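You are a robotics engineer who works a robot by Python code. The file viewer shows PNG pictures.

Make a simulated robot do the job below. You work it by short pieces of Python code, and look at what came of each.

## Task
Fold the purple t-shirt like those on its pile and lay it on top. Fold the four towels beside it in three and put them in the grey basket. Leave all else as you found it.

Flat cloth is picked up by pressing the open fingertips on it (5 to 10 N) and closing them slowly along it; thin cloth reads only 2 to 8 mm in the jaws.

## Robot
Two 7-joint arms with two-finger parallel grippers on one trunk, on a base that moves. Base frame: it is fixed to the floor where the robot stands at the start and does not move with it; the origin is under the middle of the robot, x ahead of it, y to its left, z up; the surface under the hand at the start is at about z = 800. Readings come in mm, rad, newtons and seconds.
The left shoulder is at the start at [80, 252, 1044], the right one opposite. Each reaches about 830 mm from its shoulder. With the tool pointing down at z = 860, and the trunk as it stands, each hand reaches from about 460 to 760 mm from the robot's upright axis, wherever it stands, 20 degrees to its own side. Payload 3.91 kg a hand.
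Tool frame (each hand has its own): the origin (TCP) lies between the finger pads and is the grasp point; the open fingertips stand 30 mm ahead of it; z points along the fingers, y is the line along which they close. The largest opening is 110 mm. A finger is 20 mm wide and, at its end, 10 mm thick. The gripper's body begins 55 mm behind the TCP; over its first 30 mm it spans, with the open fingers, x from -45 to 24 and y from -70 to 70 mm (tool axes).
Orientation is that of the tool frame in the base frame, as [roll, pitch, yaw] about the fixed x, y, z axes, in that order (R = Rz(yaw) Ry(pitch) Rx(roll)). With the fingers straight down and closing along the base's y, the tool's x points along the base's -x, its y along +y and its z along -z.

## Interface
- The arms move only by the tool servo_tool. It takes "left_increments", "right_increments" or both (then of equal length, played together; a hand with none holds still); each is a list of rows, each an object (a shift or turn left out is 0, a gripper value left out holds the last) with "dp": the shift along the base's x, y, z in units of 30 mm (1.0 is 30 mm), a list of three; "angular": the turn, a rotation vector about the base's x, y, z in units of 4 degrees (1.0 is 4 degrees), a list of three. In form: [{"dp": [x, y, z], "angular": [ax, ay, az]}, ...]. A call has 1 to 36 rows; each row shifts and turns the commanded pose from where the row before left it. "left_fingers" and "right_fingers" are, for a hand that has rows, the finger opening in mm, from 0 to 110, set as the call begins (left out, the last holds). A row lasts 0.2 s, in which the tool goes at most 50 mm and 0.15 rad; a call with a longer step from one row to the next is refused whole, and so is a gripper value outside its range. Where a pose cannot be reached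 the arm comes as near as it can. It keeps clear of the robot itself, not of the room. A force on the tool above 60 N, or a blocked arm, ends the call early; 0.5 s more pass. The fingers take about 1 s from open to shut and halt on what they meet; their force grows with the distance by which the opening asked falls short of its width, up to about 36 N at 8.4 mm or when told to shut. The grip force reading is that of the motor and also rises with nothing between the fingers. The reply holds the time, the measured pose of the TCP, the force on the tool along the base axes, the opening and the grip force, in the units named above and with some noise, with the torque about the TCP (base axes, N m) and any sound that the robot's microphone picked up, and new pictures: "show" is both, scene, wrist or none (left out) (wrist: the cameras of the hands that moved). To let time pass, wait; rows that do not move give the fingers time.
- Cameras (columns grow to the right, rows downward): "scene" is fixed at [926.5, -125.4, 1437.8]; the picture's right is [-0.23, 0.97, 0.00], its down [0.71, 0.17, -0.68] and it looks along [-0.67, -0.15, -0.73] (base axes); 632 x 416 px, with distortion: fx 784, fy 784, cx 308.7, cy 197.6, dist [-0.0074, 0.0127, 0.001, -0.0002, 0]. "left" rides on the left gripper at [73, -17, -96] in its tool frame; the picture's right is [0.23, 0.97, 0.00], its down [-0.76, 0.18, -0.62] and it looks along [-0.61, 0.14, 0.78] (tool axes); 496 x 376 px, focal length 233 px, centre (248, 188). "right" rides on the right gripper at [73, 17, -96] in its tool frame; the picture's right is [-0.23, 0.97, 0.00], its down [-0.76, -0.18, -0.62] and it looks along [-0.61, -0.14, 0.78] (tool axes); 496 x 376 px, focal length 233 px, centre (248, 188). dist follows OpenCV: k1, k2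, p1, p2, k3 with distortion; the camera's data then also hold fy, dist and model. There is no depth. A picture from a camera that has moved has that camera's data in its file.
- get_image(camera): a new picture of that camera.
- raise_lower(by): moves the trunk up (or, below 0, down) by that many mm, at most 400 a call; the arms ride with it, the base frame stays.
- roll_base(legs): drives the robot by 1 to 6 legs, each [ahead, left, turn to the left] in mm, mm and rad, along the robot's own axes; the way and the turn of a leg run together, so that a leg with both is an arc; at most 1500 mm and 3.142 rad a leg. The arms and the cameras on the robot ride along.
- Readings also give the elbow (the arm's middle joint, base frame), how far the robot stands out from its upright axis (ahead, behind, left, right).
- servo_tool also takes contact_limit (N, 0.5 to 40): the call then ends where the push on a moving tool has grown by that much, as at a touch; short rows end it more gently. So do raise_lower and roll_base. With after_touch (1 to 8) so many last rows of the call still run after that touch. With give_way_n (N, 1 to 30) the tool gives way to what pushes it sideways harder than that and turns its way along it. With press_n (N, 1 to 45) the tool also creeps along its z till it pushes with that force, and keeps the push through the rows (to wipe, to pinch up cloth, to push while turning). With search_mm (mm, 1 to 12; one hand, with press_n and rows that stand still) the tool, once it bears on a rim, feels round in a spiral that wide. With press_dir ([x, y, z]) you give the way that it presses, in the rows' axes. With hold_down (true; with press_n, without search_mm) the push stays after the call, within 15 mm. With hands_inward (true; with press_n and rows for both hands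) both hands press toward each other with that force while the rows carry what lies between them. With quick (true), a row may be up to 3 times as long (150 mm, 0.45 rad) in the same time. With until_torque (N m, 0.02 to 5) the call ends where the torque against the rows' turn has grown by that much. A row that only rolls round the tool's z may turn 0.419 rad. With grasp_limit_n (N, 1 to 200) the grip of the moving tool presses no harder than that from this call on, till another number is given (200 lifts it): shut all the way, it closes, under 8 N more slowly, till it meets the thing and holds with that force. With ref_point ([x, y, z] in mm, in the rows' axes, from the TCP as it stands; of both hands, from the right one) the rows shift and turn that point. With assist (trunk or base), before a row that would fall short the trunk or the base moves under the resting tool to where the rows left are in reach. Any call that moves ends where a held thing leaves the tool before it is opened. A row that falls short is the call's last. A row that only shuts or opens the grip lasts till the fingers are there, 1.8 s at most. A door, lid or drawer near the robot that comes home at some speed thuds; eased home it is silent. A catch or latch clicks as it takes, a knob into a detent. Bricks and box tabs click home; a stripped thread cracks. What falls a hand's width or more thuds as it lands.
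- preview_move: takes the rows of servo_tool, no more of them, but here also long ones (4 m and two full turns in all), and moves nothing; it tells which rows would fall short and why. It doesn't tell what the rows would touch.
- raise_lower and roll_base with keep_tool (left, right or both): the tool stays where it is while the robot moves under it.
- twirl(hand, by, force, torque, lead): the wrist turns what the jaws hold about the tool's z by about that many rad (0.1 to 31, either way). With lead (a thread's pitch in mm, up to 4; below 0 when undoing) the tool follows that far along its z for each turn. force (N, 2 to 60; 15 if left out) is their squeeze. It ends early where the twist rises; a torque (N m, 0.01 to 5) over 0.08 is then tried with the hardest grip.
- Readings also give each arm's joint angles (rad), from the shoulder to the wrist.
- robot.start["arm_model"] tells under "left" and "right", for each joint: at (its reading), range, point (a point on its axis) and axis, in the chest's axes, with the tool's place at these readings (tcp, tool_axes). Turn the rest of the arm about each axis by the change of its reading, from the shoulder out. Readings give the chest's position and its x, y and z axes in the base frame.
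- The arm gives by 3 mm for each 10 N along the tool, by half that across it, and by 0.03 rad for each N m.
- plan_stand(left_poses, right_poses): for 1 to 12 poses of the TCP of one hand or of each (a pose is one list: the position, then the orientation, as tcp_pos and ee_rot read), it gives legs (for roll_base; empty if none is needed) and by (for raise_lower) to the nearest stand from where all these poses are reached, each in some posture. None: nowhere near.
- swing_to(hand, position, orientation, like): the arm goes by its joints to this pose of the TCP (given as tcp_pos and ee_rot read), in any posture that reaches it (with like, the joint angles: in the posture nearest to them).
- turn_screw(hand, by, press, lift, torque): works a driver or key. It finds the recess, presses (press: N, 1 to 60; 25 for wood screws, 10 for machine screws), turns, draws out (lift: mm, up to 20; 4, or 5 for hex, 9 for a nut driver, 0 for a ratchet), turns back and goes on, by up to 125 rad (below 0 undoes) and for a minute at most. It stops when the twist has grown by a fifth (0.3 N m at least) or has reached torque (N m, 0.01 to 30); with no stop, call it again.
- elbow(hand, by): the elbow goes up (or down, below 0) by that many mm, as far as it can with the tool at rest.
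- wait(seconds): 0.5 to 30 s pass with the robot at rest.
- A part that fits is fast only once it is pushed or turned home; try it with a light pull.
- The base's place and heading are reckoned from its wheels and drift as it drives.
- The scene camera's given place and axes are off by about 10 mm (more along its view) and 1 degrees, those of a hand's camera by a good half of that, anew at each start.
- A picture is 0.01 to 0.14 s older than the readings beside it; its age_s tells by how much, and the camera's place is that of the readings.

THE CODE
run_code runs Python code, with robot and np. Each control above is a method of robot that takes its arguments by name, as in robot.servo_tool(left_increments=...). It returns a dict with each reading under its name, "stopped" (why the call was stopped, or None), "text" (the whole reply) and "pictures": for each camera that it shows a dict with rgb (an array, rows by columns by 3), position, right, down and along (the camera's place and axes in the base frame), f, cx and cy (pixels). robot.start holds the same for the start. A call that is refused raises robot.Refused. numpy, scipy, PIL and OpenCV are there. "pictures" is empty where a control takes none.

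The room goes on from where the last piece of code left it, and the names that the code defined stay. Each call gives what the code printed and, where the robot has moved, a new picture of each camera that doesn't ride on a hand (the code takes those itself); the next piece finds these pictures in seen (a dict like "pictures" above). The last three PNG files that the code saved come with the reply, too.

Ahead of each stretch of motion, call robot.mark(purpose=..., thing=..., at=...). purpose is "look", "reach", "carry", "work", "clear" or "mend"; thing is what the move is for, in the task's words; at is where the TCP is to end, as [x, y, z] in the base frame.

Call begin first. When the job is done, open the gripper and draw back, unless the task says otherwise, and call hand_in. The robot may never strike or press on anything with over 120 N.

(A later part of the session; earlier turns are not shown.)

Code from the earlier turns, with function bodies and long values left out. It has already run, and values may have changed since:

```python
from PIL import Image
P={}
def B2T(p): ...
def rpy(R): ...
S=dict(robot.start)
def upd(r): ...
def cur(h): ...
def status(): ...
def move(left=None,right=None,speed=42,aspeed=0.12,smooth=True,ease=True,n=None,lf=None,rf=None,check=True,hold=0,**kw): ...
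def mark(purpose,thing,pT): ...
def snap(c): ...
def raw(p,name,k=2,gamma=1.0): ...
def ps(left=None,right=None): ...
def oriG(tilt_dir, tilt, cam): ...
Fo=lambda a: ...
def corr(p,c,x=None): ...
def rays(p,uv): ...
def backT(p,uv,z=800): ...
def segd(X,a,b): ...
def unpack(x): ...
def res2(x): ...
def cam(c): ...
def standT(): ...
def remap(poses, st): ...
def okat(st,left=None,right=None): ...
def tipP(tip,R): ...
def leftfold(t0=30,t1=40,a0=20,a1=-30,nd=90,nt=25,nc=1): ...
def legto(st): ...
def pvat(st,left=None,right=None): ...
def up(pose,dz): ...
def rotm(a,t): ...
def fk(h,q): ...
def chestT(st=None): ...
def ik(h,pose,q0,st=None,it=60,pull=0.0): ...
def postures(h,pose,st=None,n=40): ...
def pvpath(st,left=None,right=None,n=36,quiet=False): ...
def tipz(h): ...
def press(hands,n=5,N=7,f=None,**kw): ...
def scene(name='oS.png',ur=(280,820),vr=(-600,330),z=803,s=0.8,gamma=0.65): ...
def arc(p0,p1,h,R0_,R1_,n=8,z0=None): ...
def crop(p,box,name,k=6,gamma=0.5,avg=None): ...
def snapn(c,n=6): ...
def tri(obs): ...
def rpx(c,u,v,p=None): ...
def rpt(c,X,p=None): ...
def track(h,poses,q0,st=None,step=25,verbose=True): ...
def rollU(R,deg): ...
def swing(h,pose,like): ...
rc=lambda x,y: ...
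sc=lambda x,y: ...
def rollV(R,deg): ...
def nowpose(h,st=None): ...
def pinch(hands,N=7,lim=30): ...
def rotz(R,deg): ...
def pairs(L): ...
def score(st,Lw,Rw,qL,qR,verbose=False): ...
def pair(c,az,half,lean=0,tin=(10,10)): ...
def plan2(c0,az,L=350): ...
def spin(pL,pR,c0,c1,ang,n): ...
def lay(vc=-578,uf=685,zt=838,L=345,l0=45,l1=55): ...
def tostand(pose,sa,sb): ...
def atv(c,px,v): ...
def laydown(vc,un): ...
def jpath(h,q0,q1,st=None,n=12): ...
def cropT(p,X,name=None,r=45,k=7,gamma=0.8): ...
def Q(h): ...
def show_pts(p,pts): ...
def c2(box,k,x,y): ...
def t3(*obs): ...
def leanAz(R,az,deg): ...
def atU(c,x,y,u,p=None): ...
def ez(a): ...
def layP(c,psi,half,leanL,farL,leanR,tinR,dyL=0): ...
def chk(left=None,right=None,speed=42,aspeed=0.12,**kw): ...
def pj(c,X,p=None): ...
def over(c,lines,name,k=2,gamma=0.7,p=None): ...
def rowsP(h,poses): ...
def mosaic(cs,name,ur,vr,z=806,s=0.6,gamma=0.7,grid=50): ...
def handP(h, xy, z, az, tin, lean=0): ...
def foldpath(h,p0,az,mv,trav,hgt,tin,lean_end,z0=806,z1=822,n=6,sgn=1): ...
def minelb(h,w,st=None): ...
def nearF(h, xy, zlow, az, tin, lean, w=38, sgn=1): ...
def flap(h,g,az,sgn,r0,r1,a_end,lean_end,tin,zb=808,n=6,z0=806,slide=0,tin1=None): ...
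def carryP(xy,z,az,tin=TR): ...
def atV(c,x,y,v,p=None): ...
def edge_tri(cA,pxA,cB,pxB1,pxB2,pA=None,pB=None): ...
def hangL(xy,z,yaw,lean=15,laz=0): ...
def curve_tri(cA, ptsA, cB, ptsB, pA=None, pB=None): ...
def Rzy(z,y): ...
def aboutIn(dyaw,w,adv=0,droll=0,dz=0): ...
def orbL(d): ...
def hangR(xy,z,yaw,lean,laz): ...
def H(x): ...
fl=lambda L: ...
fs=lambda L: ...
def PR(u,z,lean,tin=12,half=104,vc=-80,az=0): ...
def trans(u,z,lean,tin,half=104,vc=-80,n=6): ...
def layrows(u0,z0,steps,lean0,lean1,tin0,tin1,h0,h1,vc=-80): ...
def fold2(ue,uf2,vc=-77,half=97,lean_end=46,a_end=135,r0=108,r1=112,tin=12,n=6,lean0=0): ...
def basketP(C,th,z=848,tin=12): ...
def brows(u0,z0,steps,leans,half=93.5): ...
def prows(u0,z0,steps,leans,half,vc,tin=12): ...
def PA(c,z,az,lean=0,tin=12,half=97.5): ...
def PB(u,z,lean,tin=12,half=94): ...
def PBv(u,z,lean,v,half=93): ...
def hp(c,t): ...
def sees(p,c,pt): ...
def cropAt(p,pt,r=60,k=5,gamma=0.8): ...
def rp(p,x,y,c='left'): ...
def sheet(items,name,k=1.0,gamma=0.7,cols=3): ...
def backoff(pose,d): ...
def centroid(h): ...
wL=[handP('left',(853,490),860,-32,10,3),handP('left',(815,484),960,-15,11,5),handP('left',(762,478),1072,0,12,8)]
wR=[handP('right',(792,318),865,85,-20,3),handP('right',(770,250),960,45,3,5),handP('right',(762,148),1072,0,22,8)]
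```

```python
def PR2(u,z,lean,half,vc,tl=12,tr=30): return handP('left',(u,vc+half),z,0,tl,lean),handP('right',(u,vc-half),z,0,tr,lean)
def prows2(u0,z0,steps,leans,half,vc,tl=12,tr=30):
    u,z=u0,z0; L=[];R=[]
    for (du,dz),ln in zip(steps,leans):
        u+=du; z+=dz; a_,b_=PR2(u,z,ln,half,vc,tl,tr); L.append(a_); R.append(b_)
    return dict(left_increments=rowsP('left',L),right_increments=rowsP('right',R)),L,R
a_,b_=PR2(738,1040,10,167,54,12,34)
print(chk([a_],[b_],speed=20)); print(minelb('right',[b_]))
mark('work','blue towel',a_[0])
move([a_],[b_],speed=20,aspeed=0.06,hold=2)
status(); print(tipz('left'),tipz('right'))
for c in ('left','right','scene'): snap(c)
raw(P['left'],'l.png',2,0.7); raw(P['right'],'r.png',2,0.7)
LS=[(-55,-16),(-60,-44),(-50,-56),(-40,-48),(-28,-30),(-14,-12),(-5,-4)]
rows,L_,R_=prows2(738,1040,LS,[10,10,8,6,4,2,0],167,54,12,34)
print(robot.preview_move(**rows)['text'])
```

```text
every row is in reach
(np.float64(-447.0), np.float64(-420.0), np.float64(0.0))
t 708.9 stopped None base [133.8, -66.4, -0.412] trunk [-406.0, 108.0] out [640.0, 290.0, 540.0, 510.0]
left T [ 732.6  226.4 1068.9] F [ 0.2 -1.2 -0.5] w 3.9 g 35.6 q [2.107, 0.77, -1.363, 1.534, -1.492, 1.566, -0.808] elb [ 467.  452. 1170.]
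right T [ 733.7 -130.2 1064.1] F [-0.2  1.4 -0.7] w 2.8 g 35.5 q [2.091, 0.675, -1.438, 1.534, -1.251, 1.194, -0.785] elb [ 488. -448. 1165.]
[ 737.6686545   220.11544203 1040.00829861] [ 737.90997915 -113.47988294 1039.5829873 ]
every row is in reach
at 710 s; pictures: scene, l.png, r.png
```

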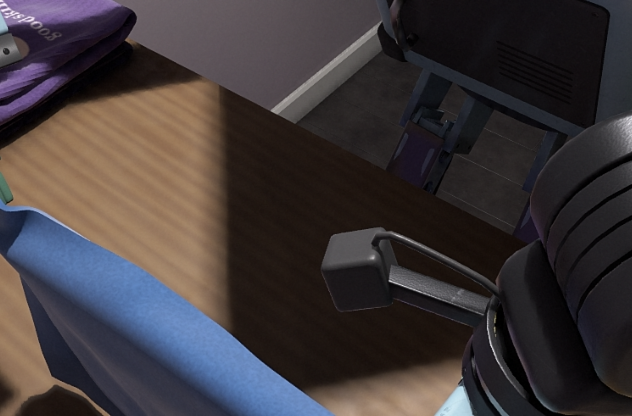

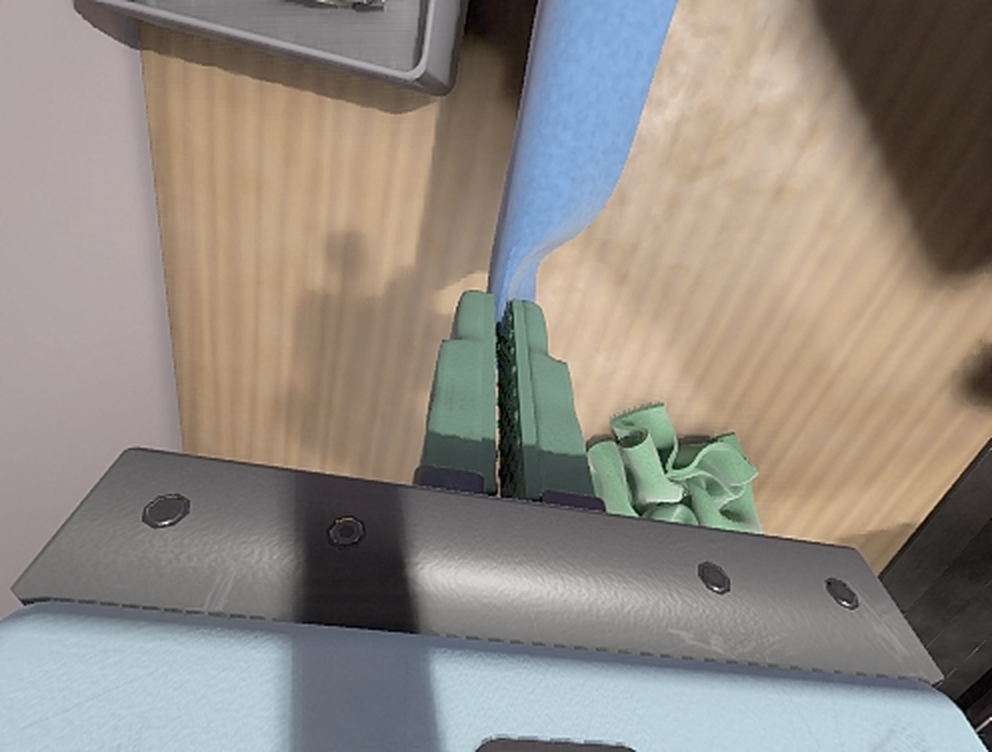

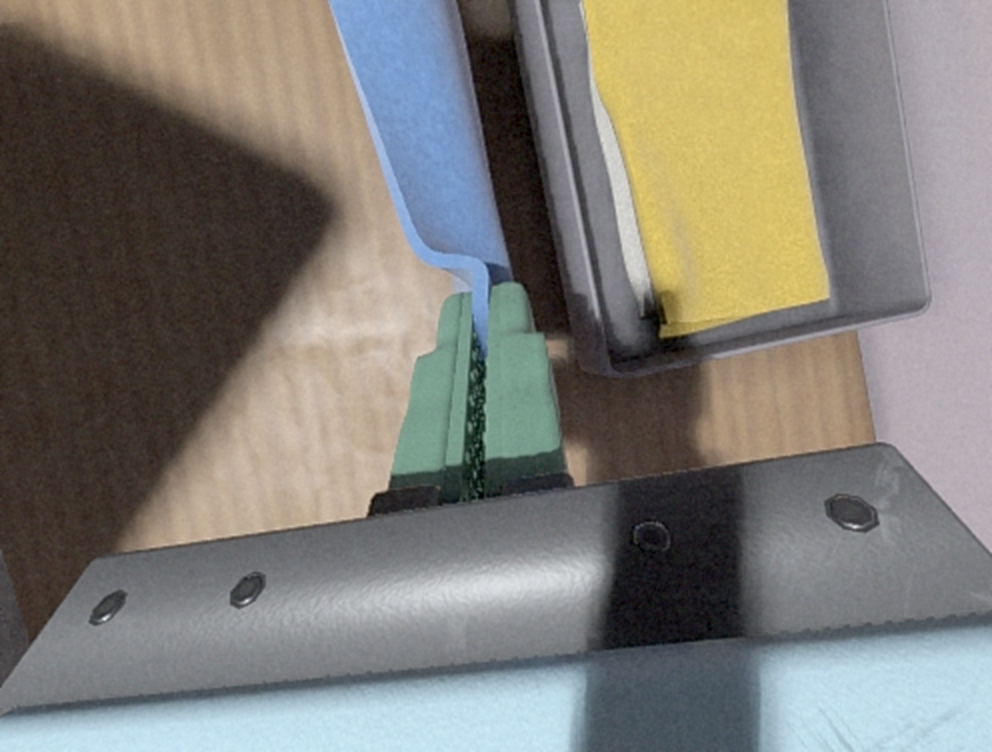

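```python
rows,L_,R_=prows2(738,1040,LS,[10,10,8,6,4,2,0],165.5,54,12,32)
o=track('right',[nowpose('right')]+R_,Q('right'),verbose=False); print(o[-1][2].round(0))
mark('work','blue towel',L_[-1][0])
upd(robot.servo_tool(**rows,quick=True)); print(S['stopped'])
status(); print(tipz('left'),tipz('right'))
for c in ('left','right','scene'): snap(c)
raw(P['left'],'l.png',2,0.7); raw(P['right'],'r.png',2,0.7); raw(P['scene'],'s.png',2,0.7)
```

```text
[[ 210. -193. 1143.]
 [ 210. -263. 1143.]
 [ 265. -345. 1128.]
 [ 414. -521. 1082.]
 [ 455. -431. 1053.]
 [ 486. -228. 1017.]
 [ 486. -199.  970.]]
None
t 711.7 stopped None base [133.8, -66.4, -0.412] trunk [-406.0, 108.0] out [400.0, 290.0, 610.0, 580.0]
left T [486.2 226.1 859.9] F [ 0.4 -0.4  0. ] w 3.9 g 36.1 q [1.695, 1.192, -1.576, 2.382, -1.81, 1.251, -0.379] elb [ 352.  539. 1094.]
right T [ 485.6 -128.1  855.9] F [-0.5  0.7 -0.5] w 2.8 g 36.4 q [1.744, 0.979, -1.737, 2.347, -1.869, 0.848, -0.197] elb [ 411. -522. 1079.]
[486.13059987 219.91475987 830.54662881] [ 485.7620162  -112.12428345  830.51500038]
at 712 s; pictures: scene, l.png, r.png, s.png
```

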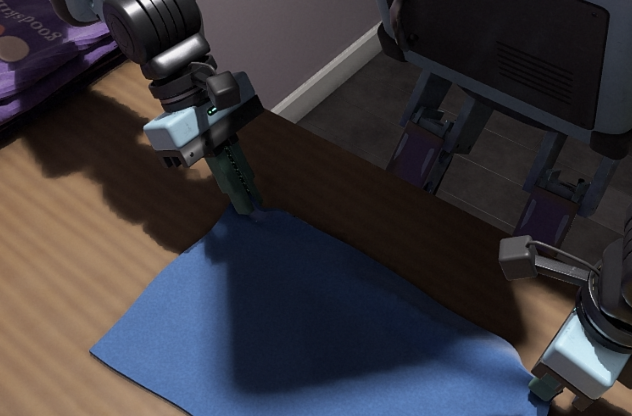

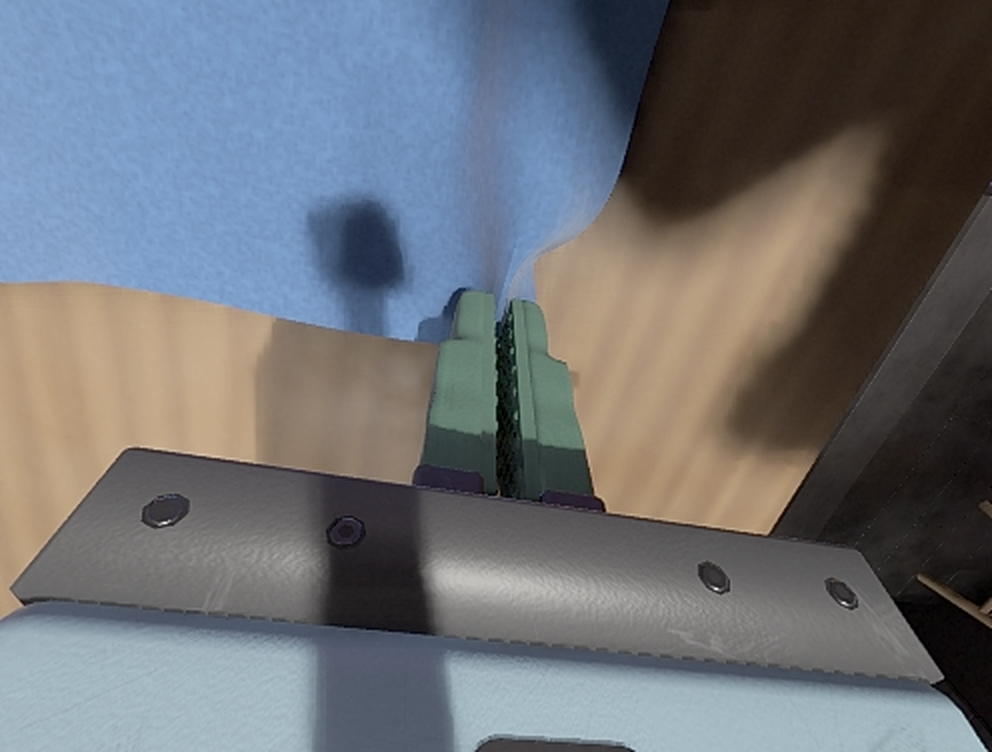

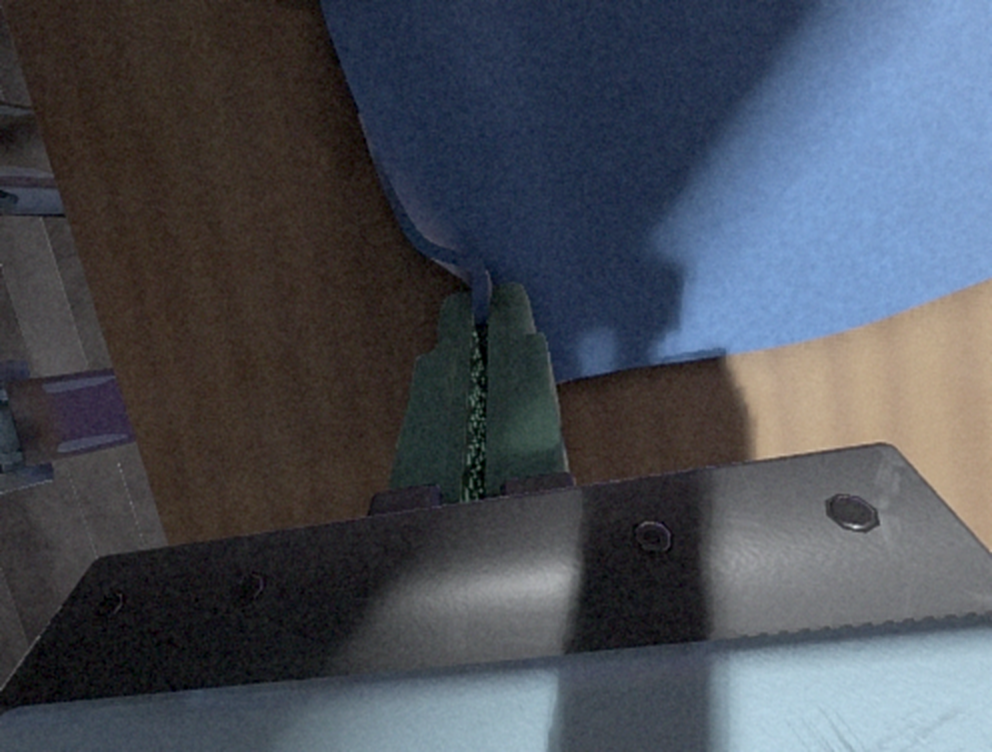

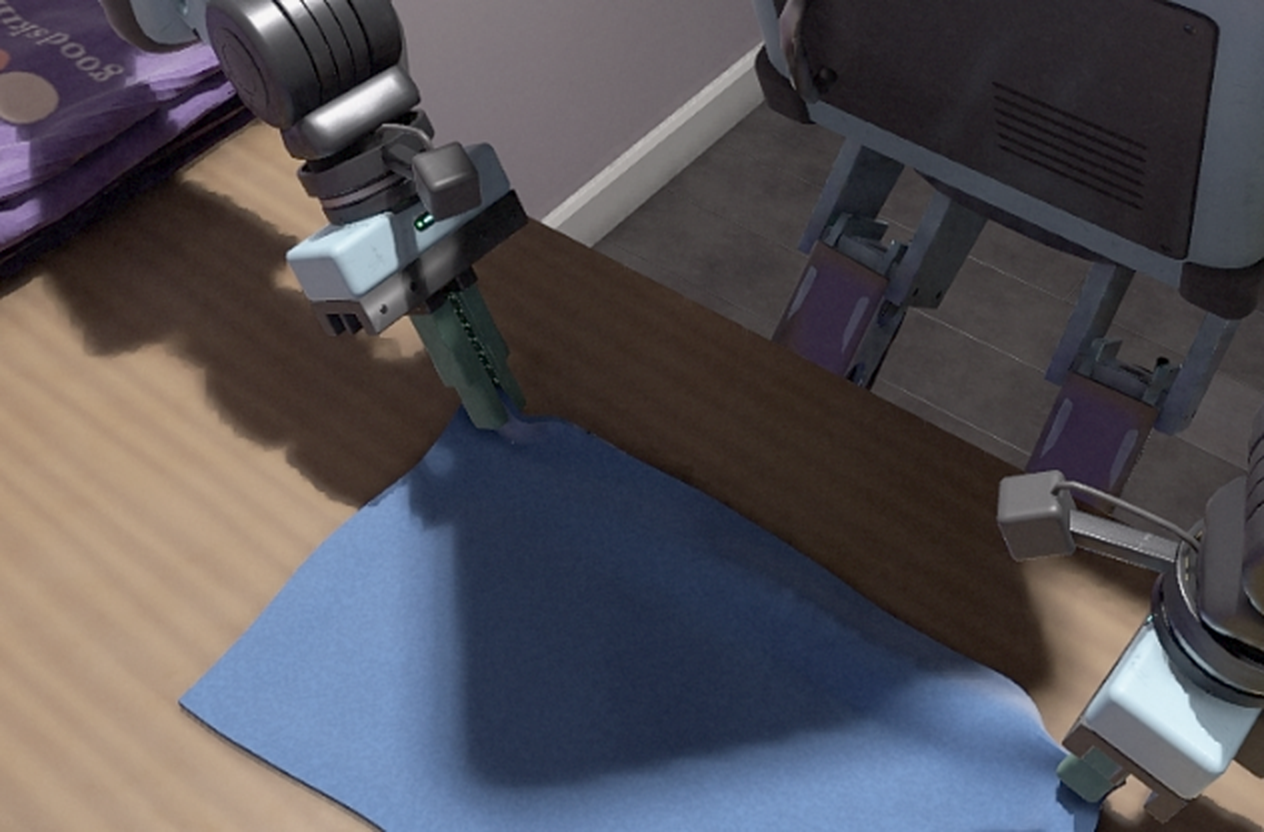

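```python
snapn('scene',6); snapn('right',4)
crop(P['scene'],(220,180,560,400),'c.png',4,0.45)
print(curve_tri('right',[(x/2,y/2) for x,y in [(410,240),(375,170),(350,90),(325,5)]],'scene',[(x/2,y/2) for x,y in [(520,415),(560,419),(640,457),(750,520),(880,608),(1010,682)]]))
print(curve_tri('left',[(x/2,y/2) for x,y in [(560,245),(610,200),(640,110),(668,5)]],'scene',[(x/2,y/2) for x,y in [(640,457),(750,520),(880,608),(1010,682),(1035,720),(1065,750)]]))
mosaic([cam('scene')],'m.png',(420,740),(-200,300),z=805,s=0.5,gamma=0.6)
```

```text
[(array([467.7, -85.8, 830.6]), 0.1, 45), (array([459.3, -60.1, 822.5]), 0.1, 69), (array([456. , -32.9, 819.6]), 0.1, 89), (array([452.1,  -2. , 813.8]), 0.1, 108)]
[(array([465.9, 196.7, 802.3]), 0.0, 188), (array([447.3, 178.7, 783.9]), 0.1, 153), (array([454. , 151.2, 807.7]), 0.4, 111), (array([456.5, 125.3, 811.2]), 0.3, 96)]
at 712 s; pictures: c.png, m.png
```

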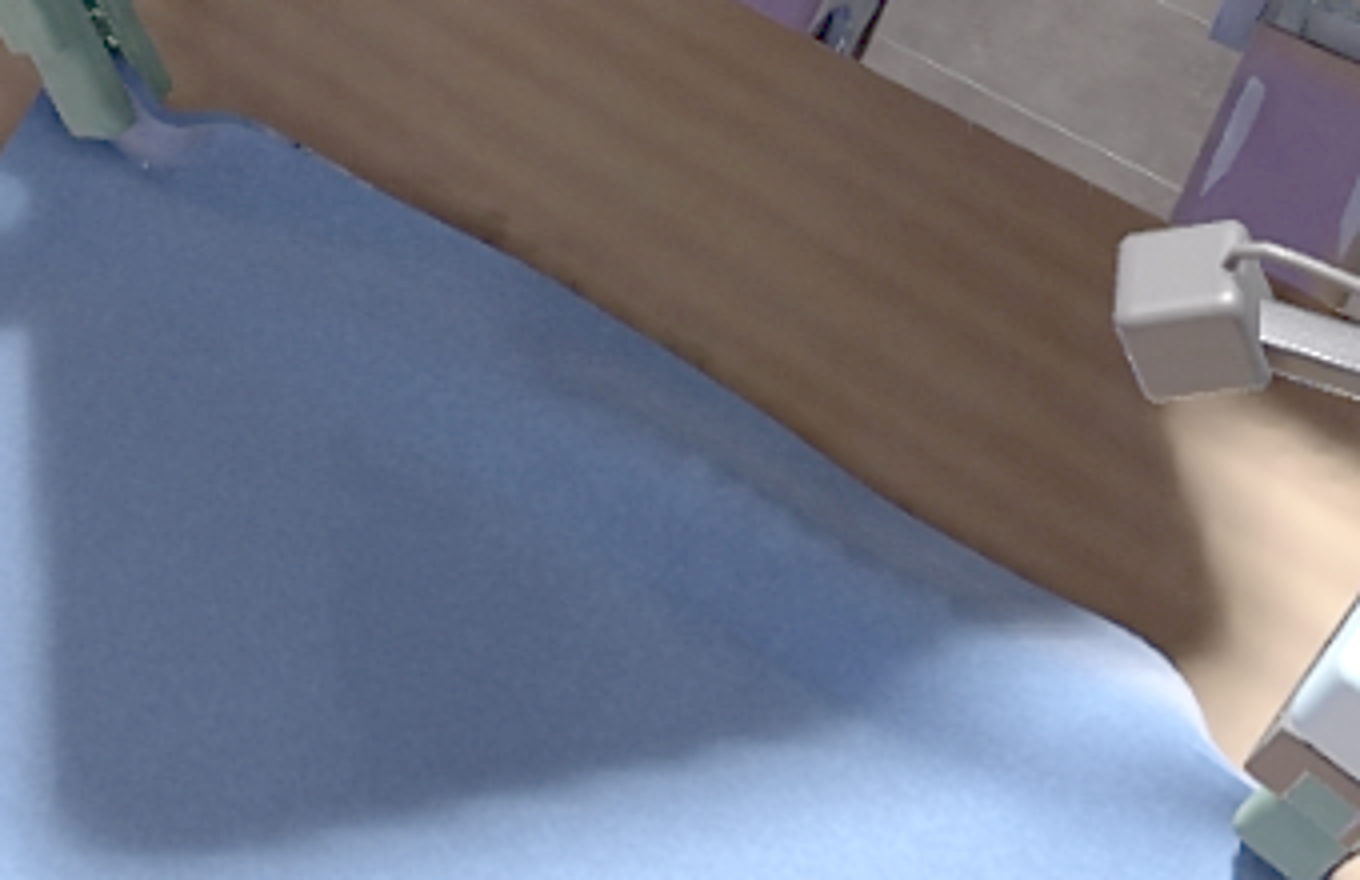

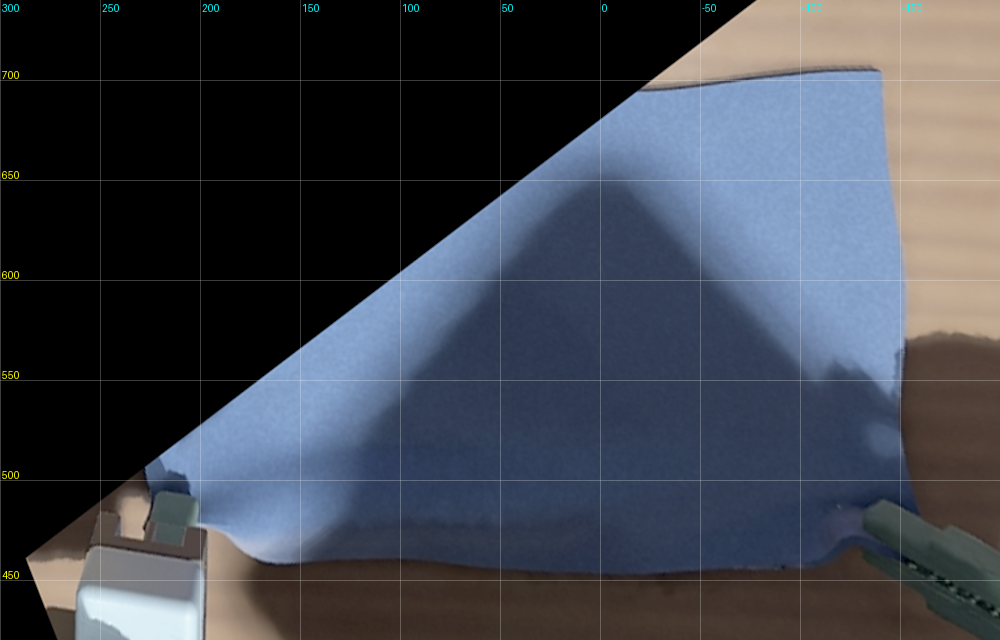

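```python
a1,b1=PR2(486,824,0,167,54,12,32)
a2=handP('left',(484,215),870,4,12,0); b2=handP('right',(492,-118),875,4,26,0)
a3=handP('left',(478,160),935,22,12,0); b3=handP('right',(540,-112),940,22,15,0)
mark('clear','blue towel',a3[0])
def seqrows(L,R): return dict(left_increments=rowsP('left',L),right_increments=rowsP('right',R))
upd(robot.servo_tool(**seqrows([a1]*3,[b1]*3),left_fingers=44,right_fingers=44))
move([a2,a3],[b2,b3],lf=38,rf=38,speed=36)
for c in ('left','right','scene'): snapn(c,3)
mosaic([cam('left'),cam('right'),cam('scene')],'m.png',(420,740),(-200,300),z=805,s=1.0,gamma=0.6)
raw(P['left'],'l.png',2,0.7)
```

```text
at 714 s; pictures: scene, m.png, l.png
```

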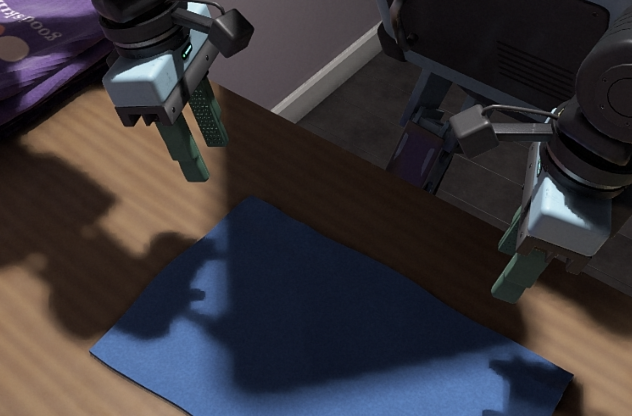

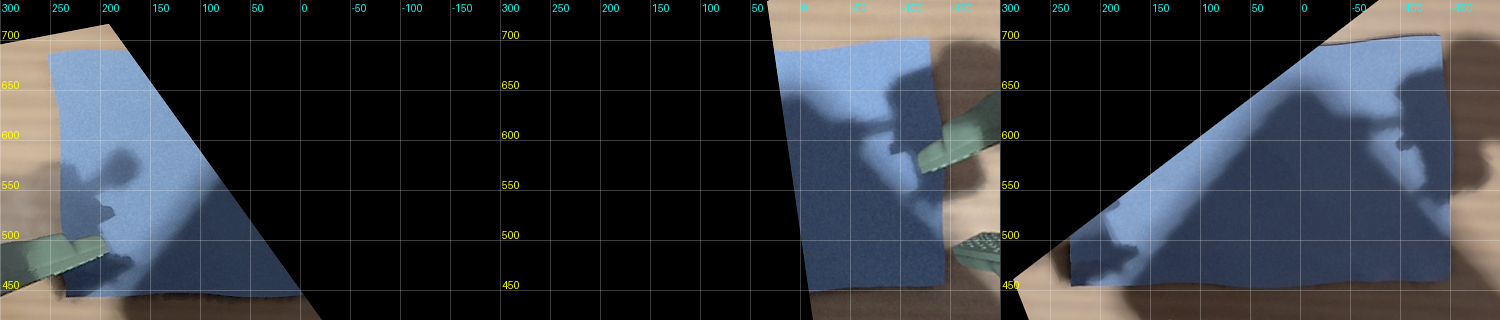

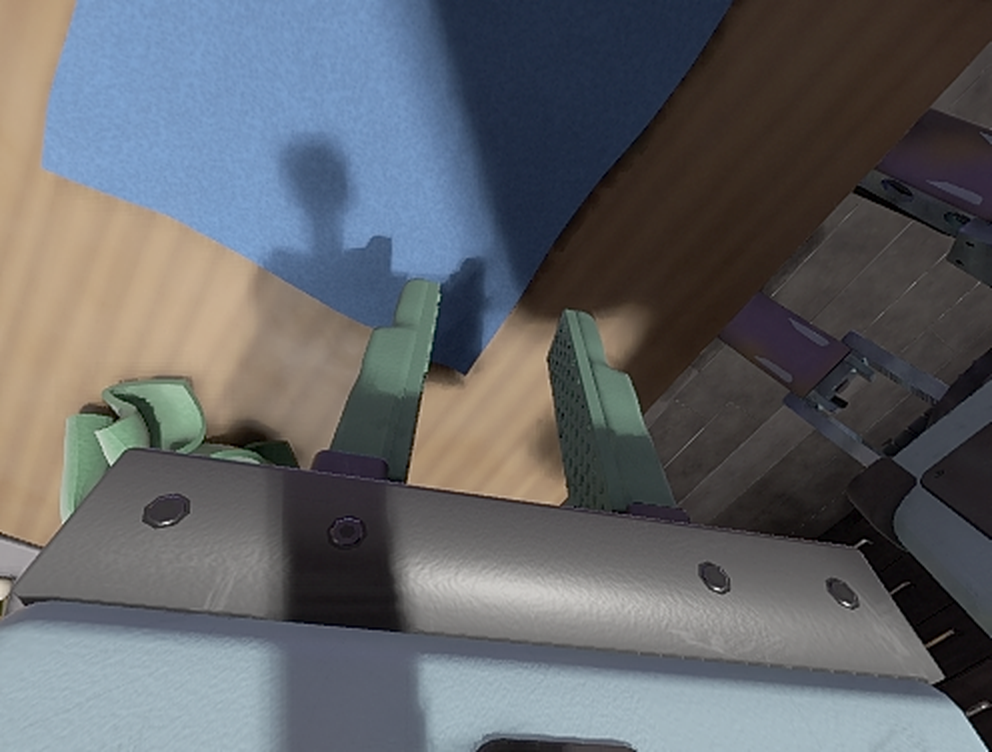

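```python
cP=(571.5,-17)
m1=PA((560,-5),915,55,0,12,118); h1=PA(cP,850,90,0,12,101); g1=PA(cP,811,94,0,12,100.5)
wL=[m1[0],h1[0],g1[0]]; wR=[m1[1],h1[1],g1[1]]
print(chk(wL,wR,speed=38,aspeed=0.13))
o=track('left',[nowpose('left')]+wL,Q('left'),verbose=False); print(o[-1][0].round(2),o[-1][2].round(0))
o=track('right',[nowpose('right')]+wR,Q('right'),verbose=False); print(o[-1][0].round(2),o[-1][2].round(0))
```

```text
left hand would fall short: row 1, 2 (row 1: joint 4 at its end (1 is at the shoulder); short by 13.0 mm and 0.07 rad; another posture of the arm reaches the last pose; with assist the robot looks for a place from which the rows are in reach)
[ 1.7   0.16 -1.71  2.13 -2.13  1.68  2.05] [[ 210.  171. 1144.]
 [ 210.  241. 1144.]
 [ 303.  257. 1112.]
 [ 524.  265. 1034.]
 [ 510.  164. 1024.]
 [ 426.  -27. 1026.]
 [ 437.  -26.  972.]]
[ 1.88  0.05 -1.72  1.08 -1.46  1.49 -2.19] [[ 210. -193. 1144.]
 [ 210. -263. 1144.]
 [ 309. -268. 1129.]
 [ 540. -251. 1090.]
 [ 614. -183. 1069.]
 [ 717.   -7. 1026.]
 [ 706.   -8.  972.]]
at 714 s; pictures: scene
```

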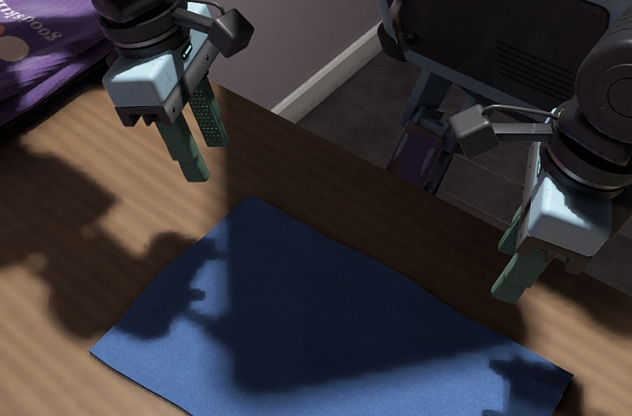

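```python
status(); print(tipz('left'),tipz('right'))
m0=(handP('left',(505,120),925,36,9,0),handP('right',(610,-105),930,38,13,0))
m1=(handP('left',(495,45),890,62,9,0),handP('right',(665,-70),895,64,12,0))
h1=PA(cP,848,90,0,10,101); g1=PA(cP,811,94,0,10,100.5)
wL=[m0[0],m1[0],h1[0],g1[0]]; wR=[m0[1],m1[1],h1[1],g1[1]]
print(chk(wL,wR,speed=38,aspeed=0.13))
track('left',[nowpose('left')]+wL,Q('left'));
```

```text
t 714.1 stopped None base [133.7, -66.4, -0.412] trunk [-406.0, 108.0] out [470.0, 290.0, 580.0, 520.0]
left T [478.  164.9 965.2] F [ 0.2  0.2 -0.3] w 37.9 g 0.0 q [1.925, 0.998, -1.429, 2.51, -1.623, 1.45, 0.325] elb [ 414.  505. 1127.]
right T [ 543.1 -118.5  969.1] F [-0.6  0.5 -0.4] w 37.9 g 0.0 q [2.1, 0.728, -1.625, 2.121, -1.379, 1.312, -0.588] elb [ 478. -462. 1161.]
[480.30001247 159.12444546 935.84666088] [ 540.03526453 -111.10454866  940.1789223 ]
every row is in reach
  [ 1.93  1.   -1.43  2.51 -1.62  1.45  0.32] err 0 elb [ 414.  505. 1127.] wr [ 464.  201. 1151.]
  [ 1.93  0.78 -1.47  2.39 -1.69  1.52  0.66] err 0 elb [ 465.  455. 1122.] wr [ 485.  148. 1142.]
  [ 1.87  0.47 -1.55  2.31 -1.87  1.59  1.34] err 0 elb [ 516.  365. 1094.] wr [ 465.   61. 1107.]
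  [ 1.75  0.19 -1.62  2.18 -2.01  1.71  1.97] err 0 elb [ 529.  276. 1052.] wr [ 432.  -17. 1065.]
  [ 1.69  0.17 -1.69  2.11 -2.1   1.67  2.02] err 0 elb [ 523.  269. 1030.] wr [ 433.  -27. 1028.]
at 714 s; pictures: scene
```

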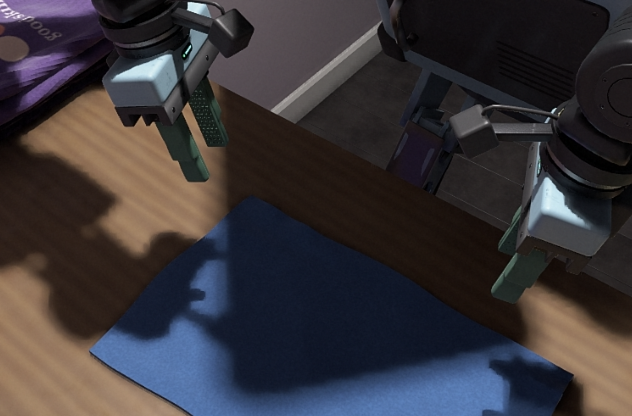

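```python
mark('reach','blue towel',g1[0][0])
move(wL,wR,speed=38,aspeed=0.13)
T0={h:(np.array(S[h+'_contact_force']),np.array(S[h+'_wrist_torque'])) for h in('left','right')}; print(T0)
for c in ('left','right'): snap(c)
mosaic([cam('left'),cam('right')],'m.png',(420,740),(-180,140),z=805,s=0.5,gamma=0.6)
press(['left','right'],n=4,N=8)
print(centroid('left'),centroid('right'))
```

```text
{'left': (array([0.1, 0. , 0. ]), array([0., 0., 0.])), 'right': (array([-0.1,  0.7, -0.1]), array([-0.07, -0.01,  0.01]))}
press None [('left', array([468.7, -24.2, 807.1]), array([1.1, 1.8, 8.6]), 37.9, 0.0), ('right', array([671.7,  -9.7, 806.2]), array([-0.9, -0.8,  8.5]), 37.9, 0.1)]
(np.float64(7.9), np.float64(-14.7), array([-14.4,  -8.9,   0. ])) (np.float64(-13.6), np.float64(-15.3), array([ 16.4, -12.5,   0. ]))
at 718 s; pictures: scene, m.png
```

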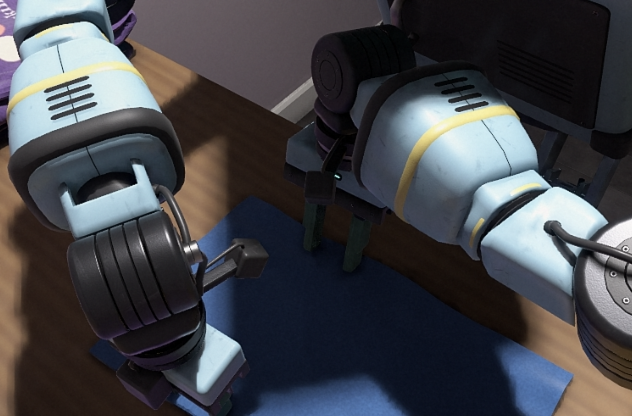

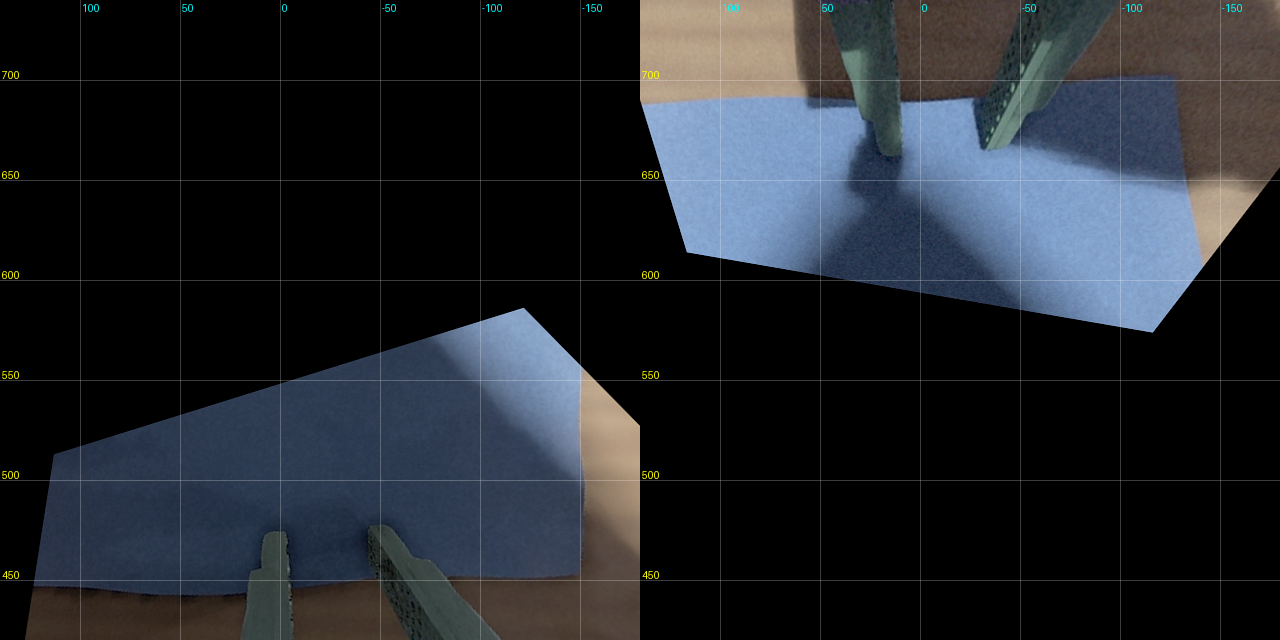

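```python
press(['left','right'],n=6,N=8,f=0,grasp_limit_n=200)
for c in ('left','right'): snap(c)
sheet([('left',S['time_s']),('right',S['time_s'])],'c.png',1.4,0.6,2)
# plan the lift
wp=[PA((573,-17),850,92,0,10,100),PA((585,-15),950,72,0,11,99),PA((610,-12),1060,38,2,12,98),PA((640,-10),1140,0,5,12,97)]
wL=[w[0] for w in wp]; wR=[w[1] for w in wp]
print(chk(wL,wR,speed=40,aspeed=0.12))
```

```text
press None [('left', array([469.8, -23.7, 807.4]), array([ 2.1, -0.3,  6.7]), 4.2, 35.4), ('right', array([670.6,  -9.3, 806.4]), array([-2.1,  0.2,  8.1]), 2.9, 35.7)]
every row is in reach
at 721 s; pictures: scene, c.png
```

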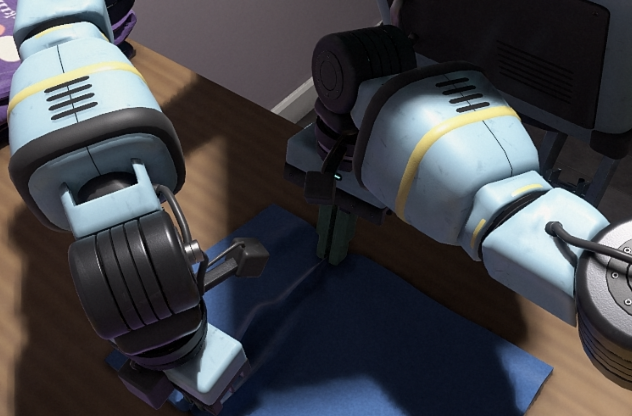

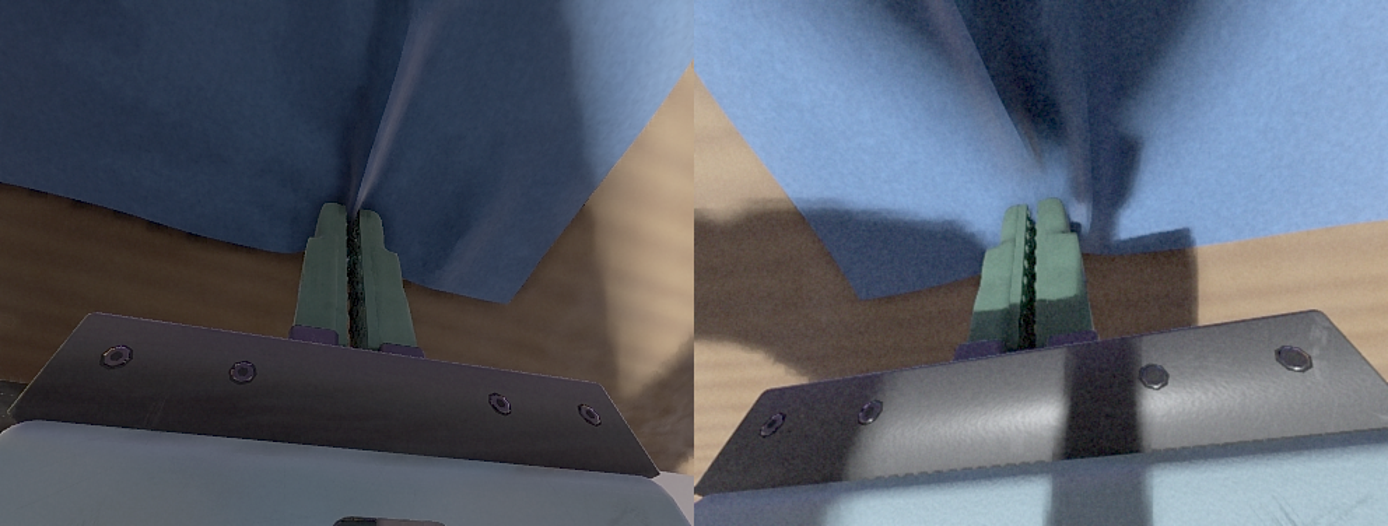

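```python
snapn('right',8); snapn('left',8)
A=[]
for c,box in (('left',(190,90,320,220)),('right',(175,90,305,220))):
    x=P[c]['rgb'][box[1]:box[3],box[0]:box[2]].astype(float); x=(x/np.percentile(x,99.5)).clip(0,1)**0.6
    A.append(np.array(Image.fromarray((255*x).astype('uint8')).resize((715,715),Image.BICUBIC)))
Image.fromarray(np.concatenate(A,1)).save('c.png')
print(S['left_width'],S['right_width'])
```

```text
4.2 2.9
at 721 s; pictures: c.png
```

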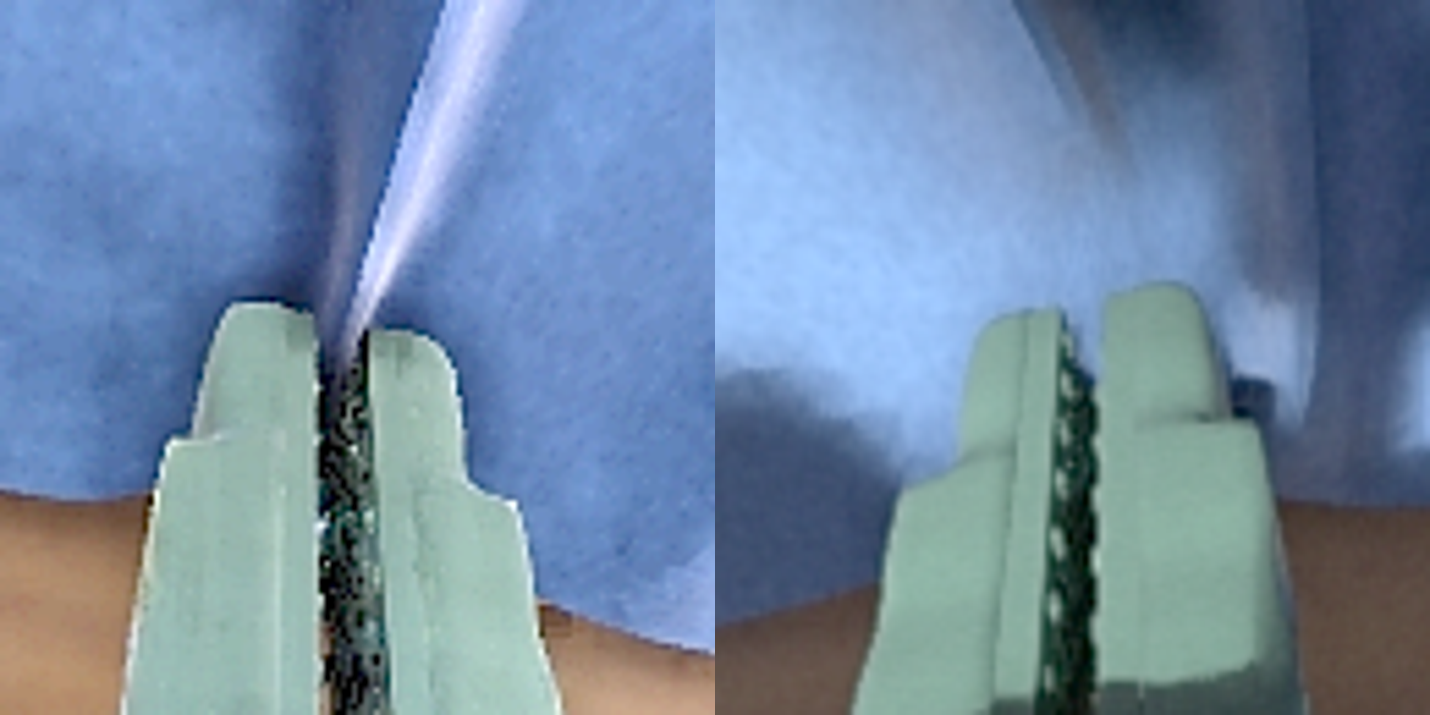

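```python
mark('mend','blue towel',B2T(S['right_tcp_pos']))
p0=tipz('right')
g2=handP('right',p0[:2],p0[2],94,10,-1.0)
upd(robot.servo_tool(right_increments=rowsP('right',[nowpose('right')]*4+[g2,g2]),right_fingers=38,press_n=5,press_dir=[0,0,-1]))
def cent0(h):
    F=np.array(S[h+'_contact_force'])-T0[h][0]; t=(np.array(S[h+'_wrist_torque'])-T0[h][1])*1000; p,R=cur(h); r0=R[:,2]*30
    t=t-np.cross(r0,F); r=np.array([-t[1],t[0],0])/F[2]
    return 'y',(r@R[:,1]).round(1),'T',B2T(r).round(1),'F',B2T(F).round(1)
print(tipz('right'),cent0('right'))
snapn('right',4); raw(P['right'],'r.png',2,0.7)
mosaic([cam('right')],'m.png',(560,740),(-180,140),z=805,s=0.4,gamma=0.6)
```

```text
[670.89239081  -9.66524696 806.6670324 ] ('y', np.float64(14.0), 'T', array([ 4.2, 14.3,  0. ]), 'F', array([-1.2,  0. ,  5.1]))
at 723 s; pictures: scene, r.png, m.png
```

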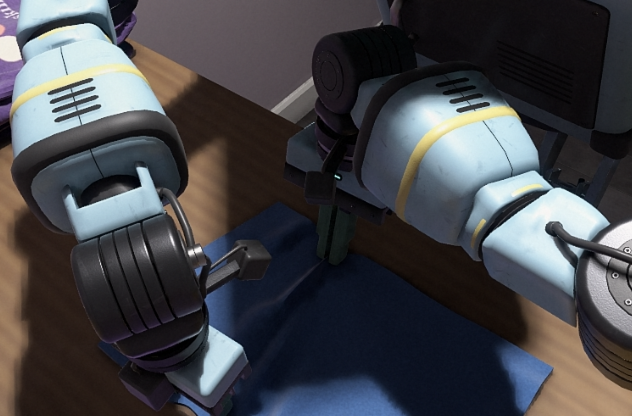

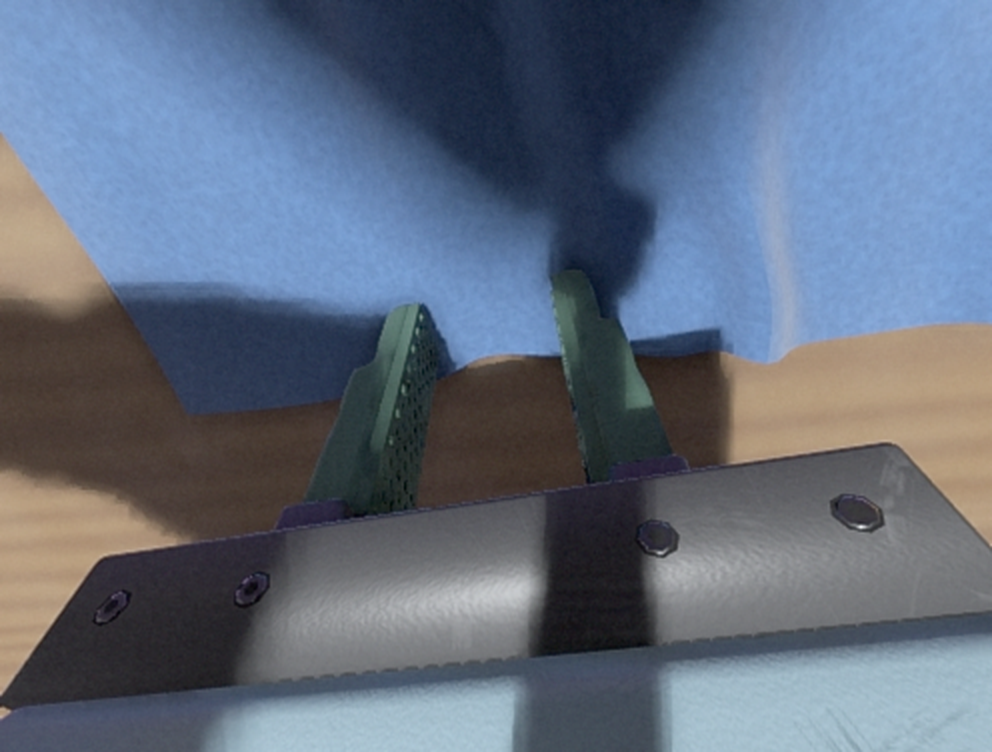

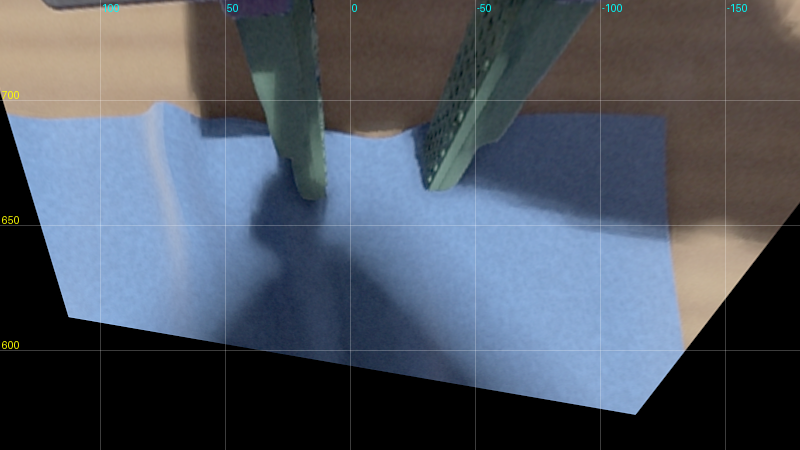

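```python
p0=tipz('right')
g2=handP('right',p0[:2],p0[2],94,10,-0.6)
upd(robot.servo_tool(right_increments=rowsP('right',[g2,g2]),press_n=9,press_dir=[0,0,-1])); print(cent0('right'))
press(['right'],n=6,N=9,f=0,grasp_limit_n=200)
snapn('right',4); raw(P['right'],'r.png',2,0.7)
mosaic([cam('right')],'m.png',(560,740),(-180,140),z=805,s=0.4,gamma=0.6)
```

```text
('y', np.float64(13.3), 'T', array([ 4.2, 13.6,  0. ]), 'F', array([-2.3, -0.3,  8.4]))
press None [('right', array([670.9,  -9.4, 806.4]), array([-2.5,  0.4,  8.7]), 3.5, 35.8)]
at 726 s; pictures: scene, r.png, m.png
```

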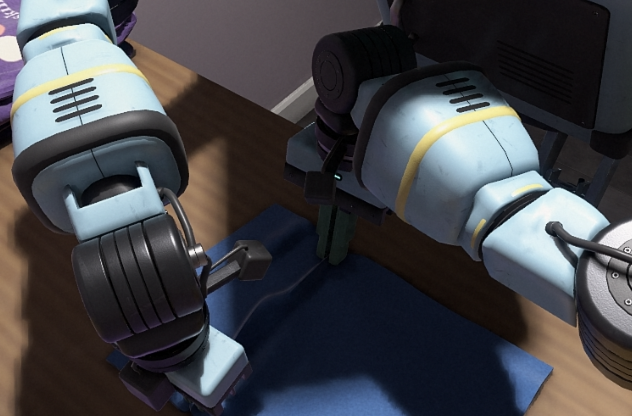

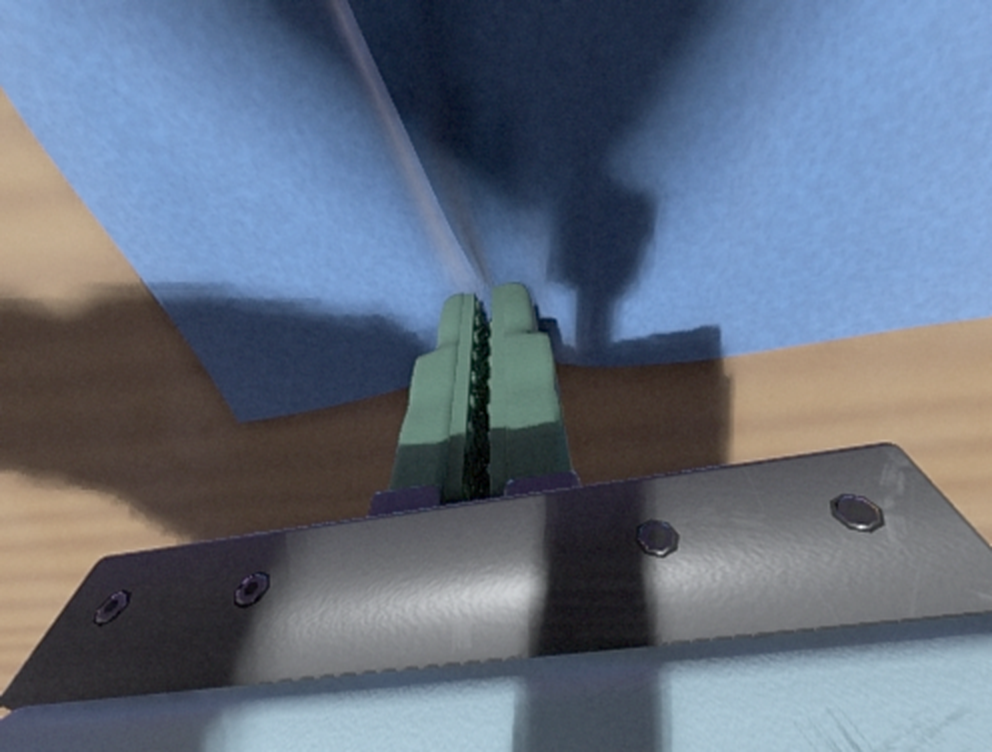

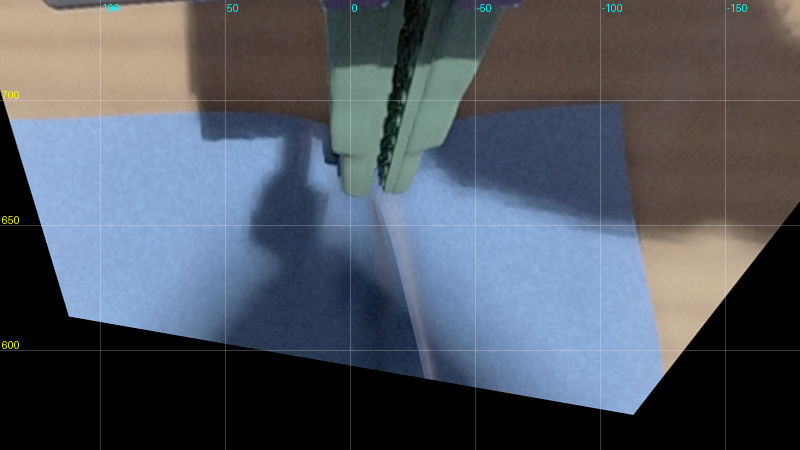

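```python
wp=[PA((573,-16),850,92,0,10,99.5),PA((585,-12),955,74,0,11,98.5),PA((612,-10),1075,40,2,12,97.5),PA((640,-10),1160,0,5,12,96.5)]
wL=[w[0] for w in wp]; wR=[w[1] for w in wp]
print(chk(wL,wR,speed=36,aspeed=0.11))
mark('work','blue towel',wL[-1][0])
move(wL,wR,speed=36,aspeed=0.11)
status(); print(tipz('left'),tipz('right'))
for c in ('left','right','scene'): snap(c)
sheet([('left',S['time_s']),('right',S['time_s'])],'c.png',1.4,0.6,2); raw(P['scene'],'s.png',2,0.7)
```

```text
every row is in reach
t 730.3 stopped None base [133.7, -66.4, -0.412] trunk [-406.0, 108.0] out [540.0, 290.0, 470.0, 470.0]
left T [ 636.7   92.6 1185.9] F [ 0.2 -0.2 -0.4] w 4.1 g 36.8 q [2.309, 0.52, -1.258, 1.641, -1.286, 1.765, -0.354] elb [ 498.  382. 1237.]
right T [ 638.4 -113.5 1185.3] F [-0.3  0.5 -0.5] w 3.4 g 35.7 q [2.484, 0.546, -1.506, 1.632, -1.147, 1.611, -0.417] elb [ 479. -410. 1278.]
[ 639.48837651   86.35939127 1156.68063648] [ 641.0348856  -107.34225184 1156.06435235]
at 730 s; pictures: scene, c.png, s.png
```

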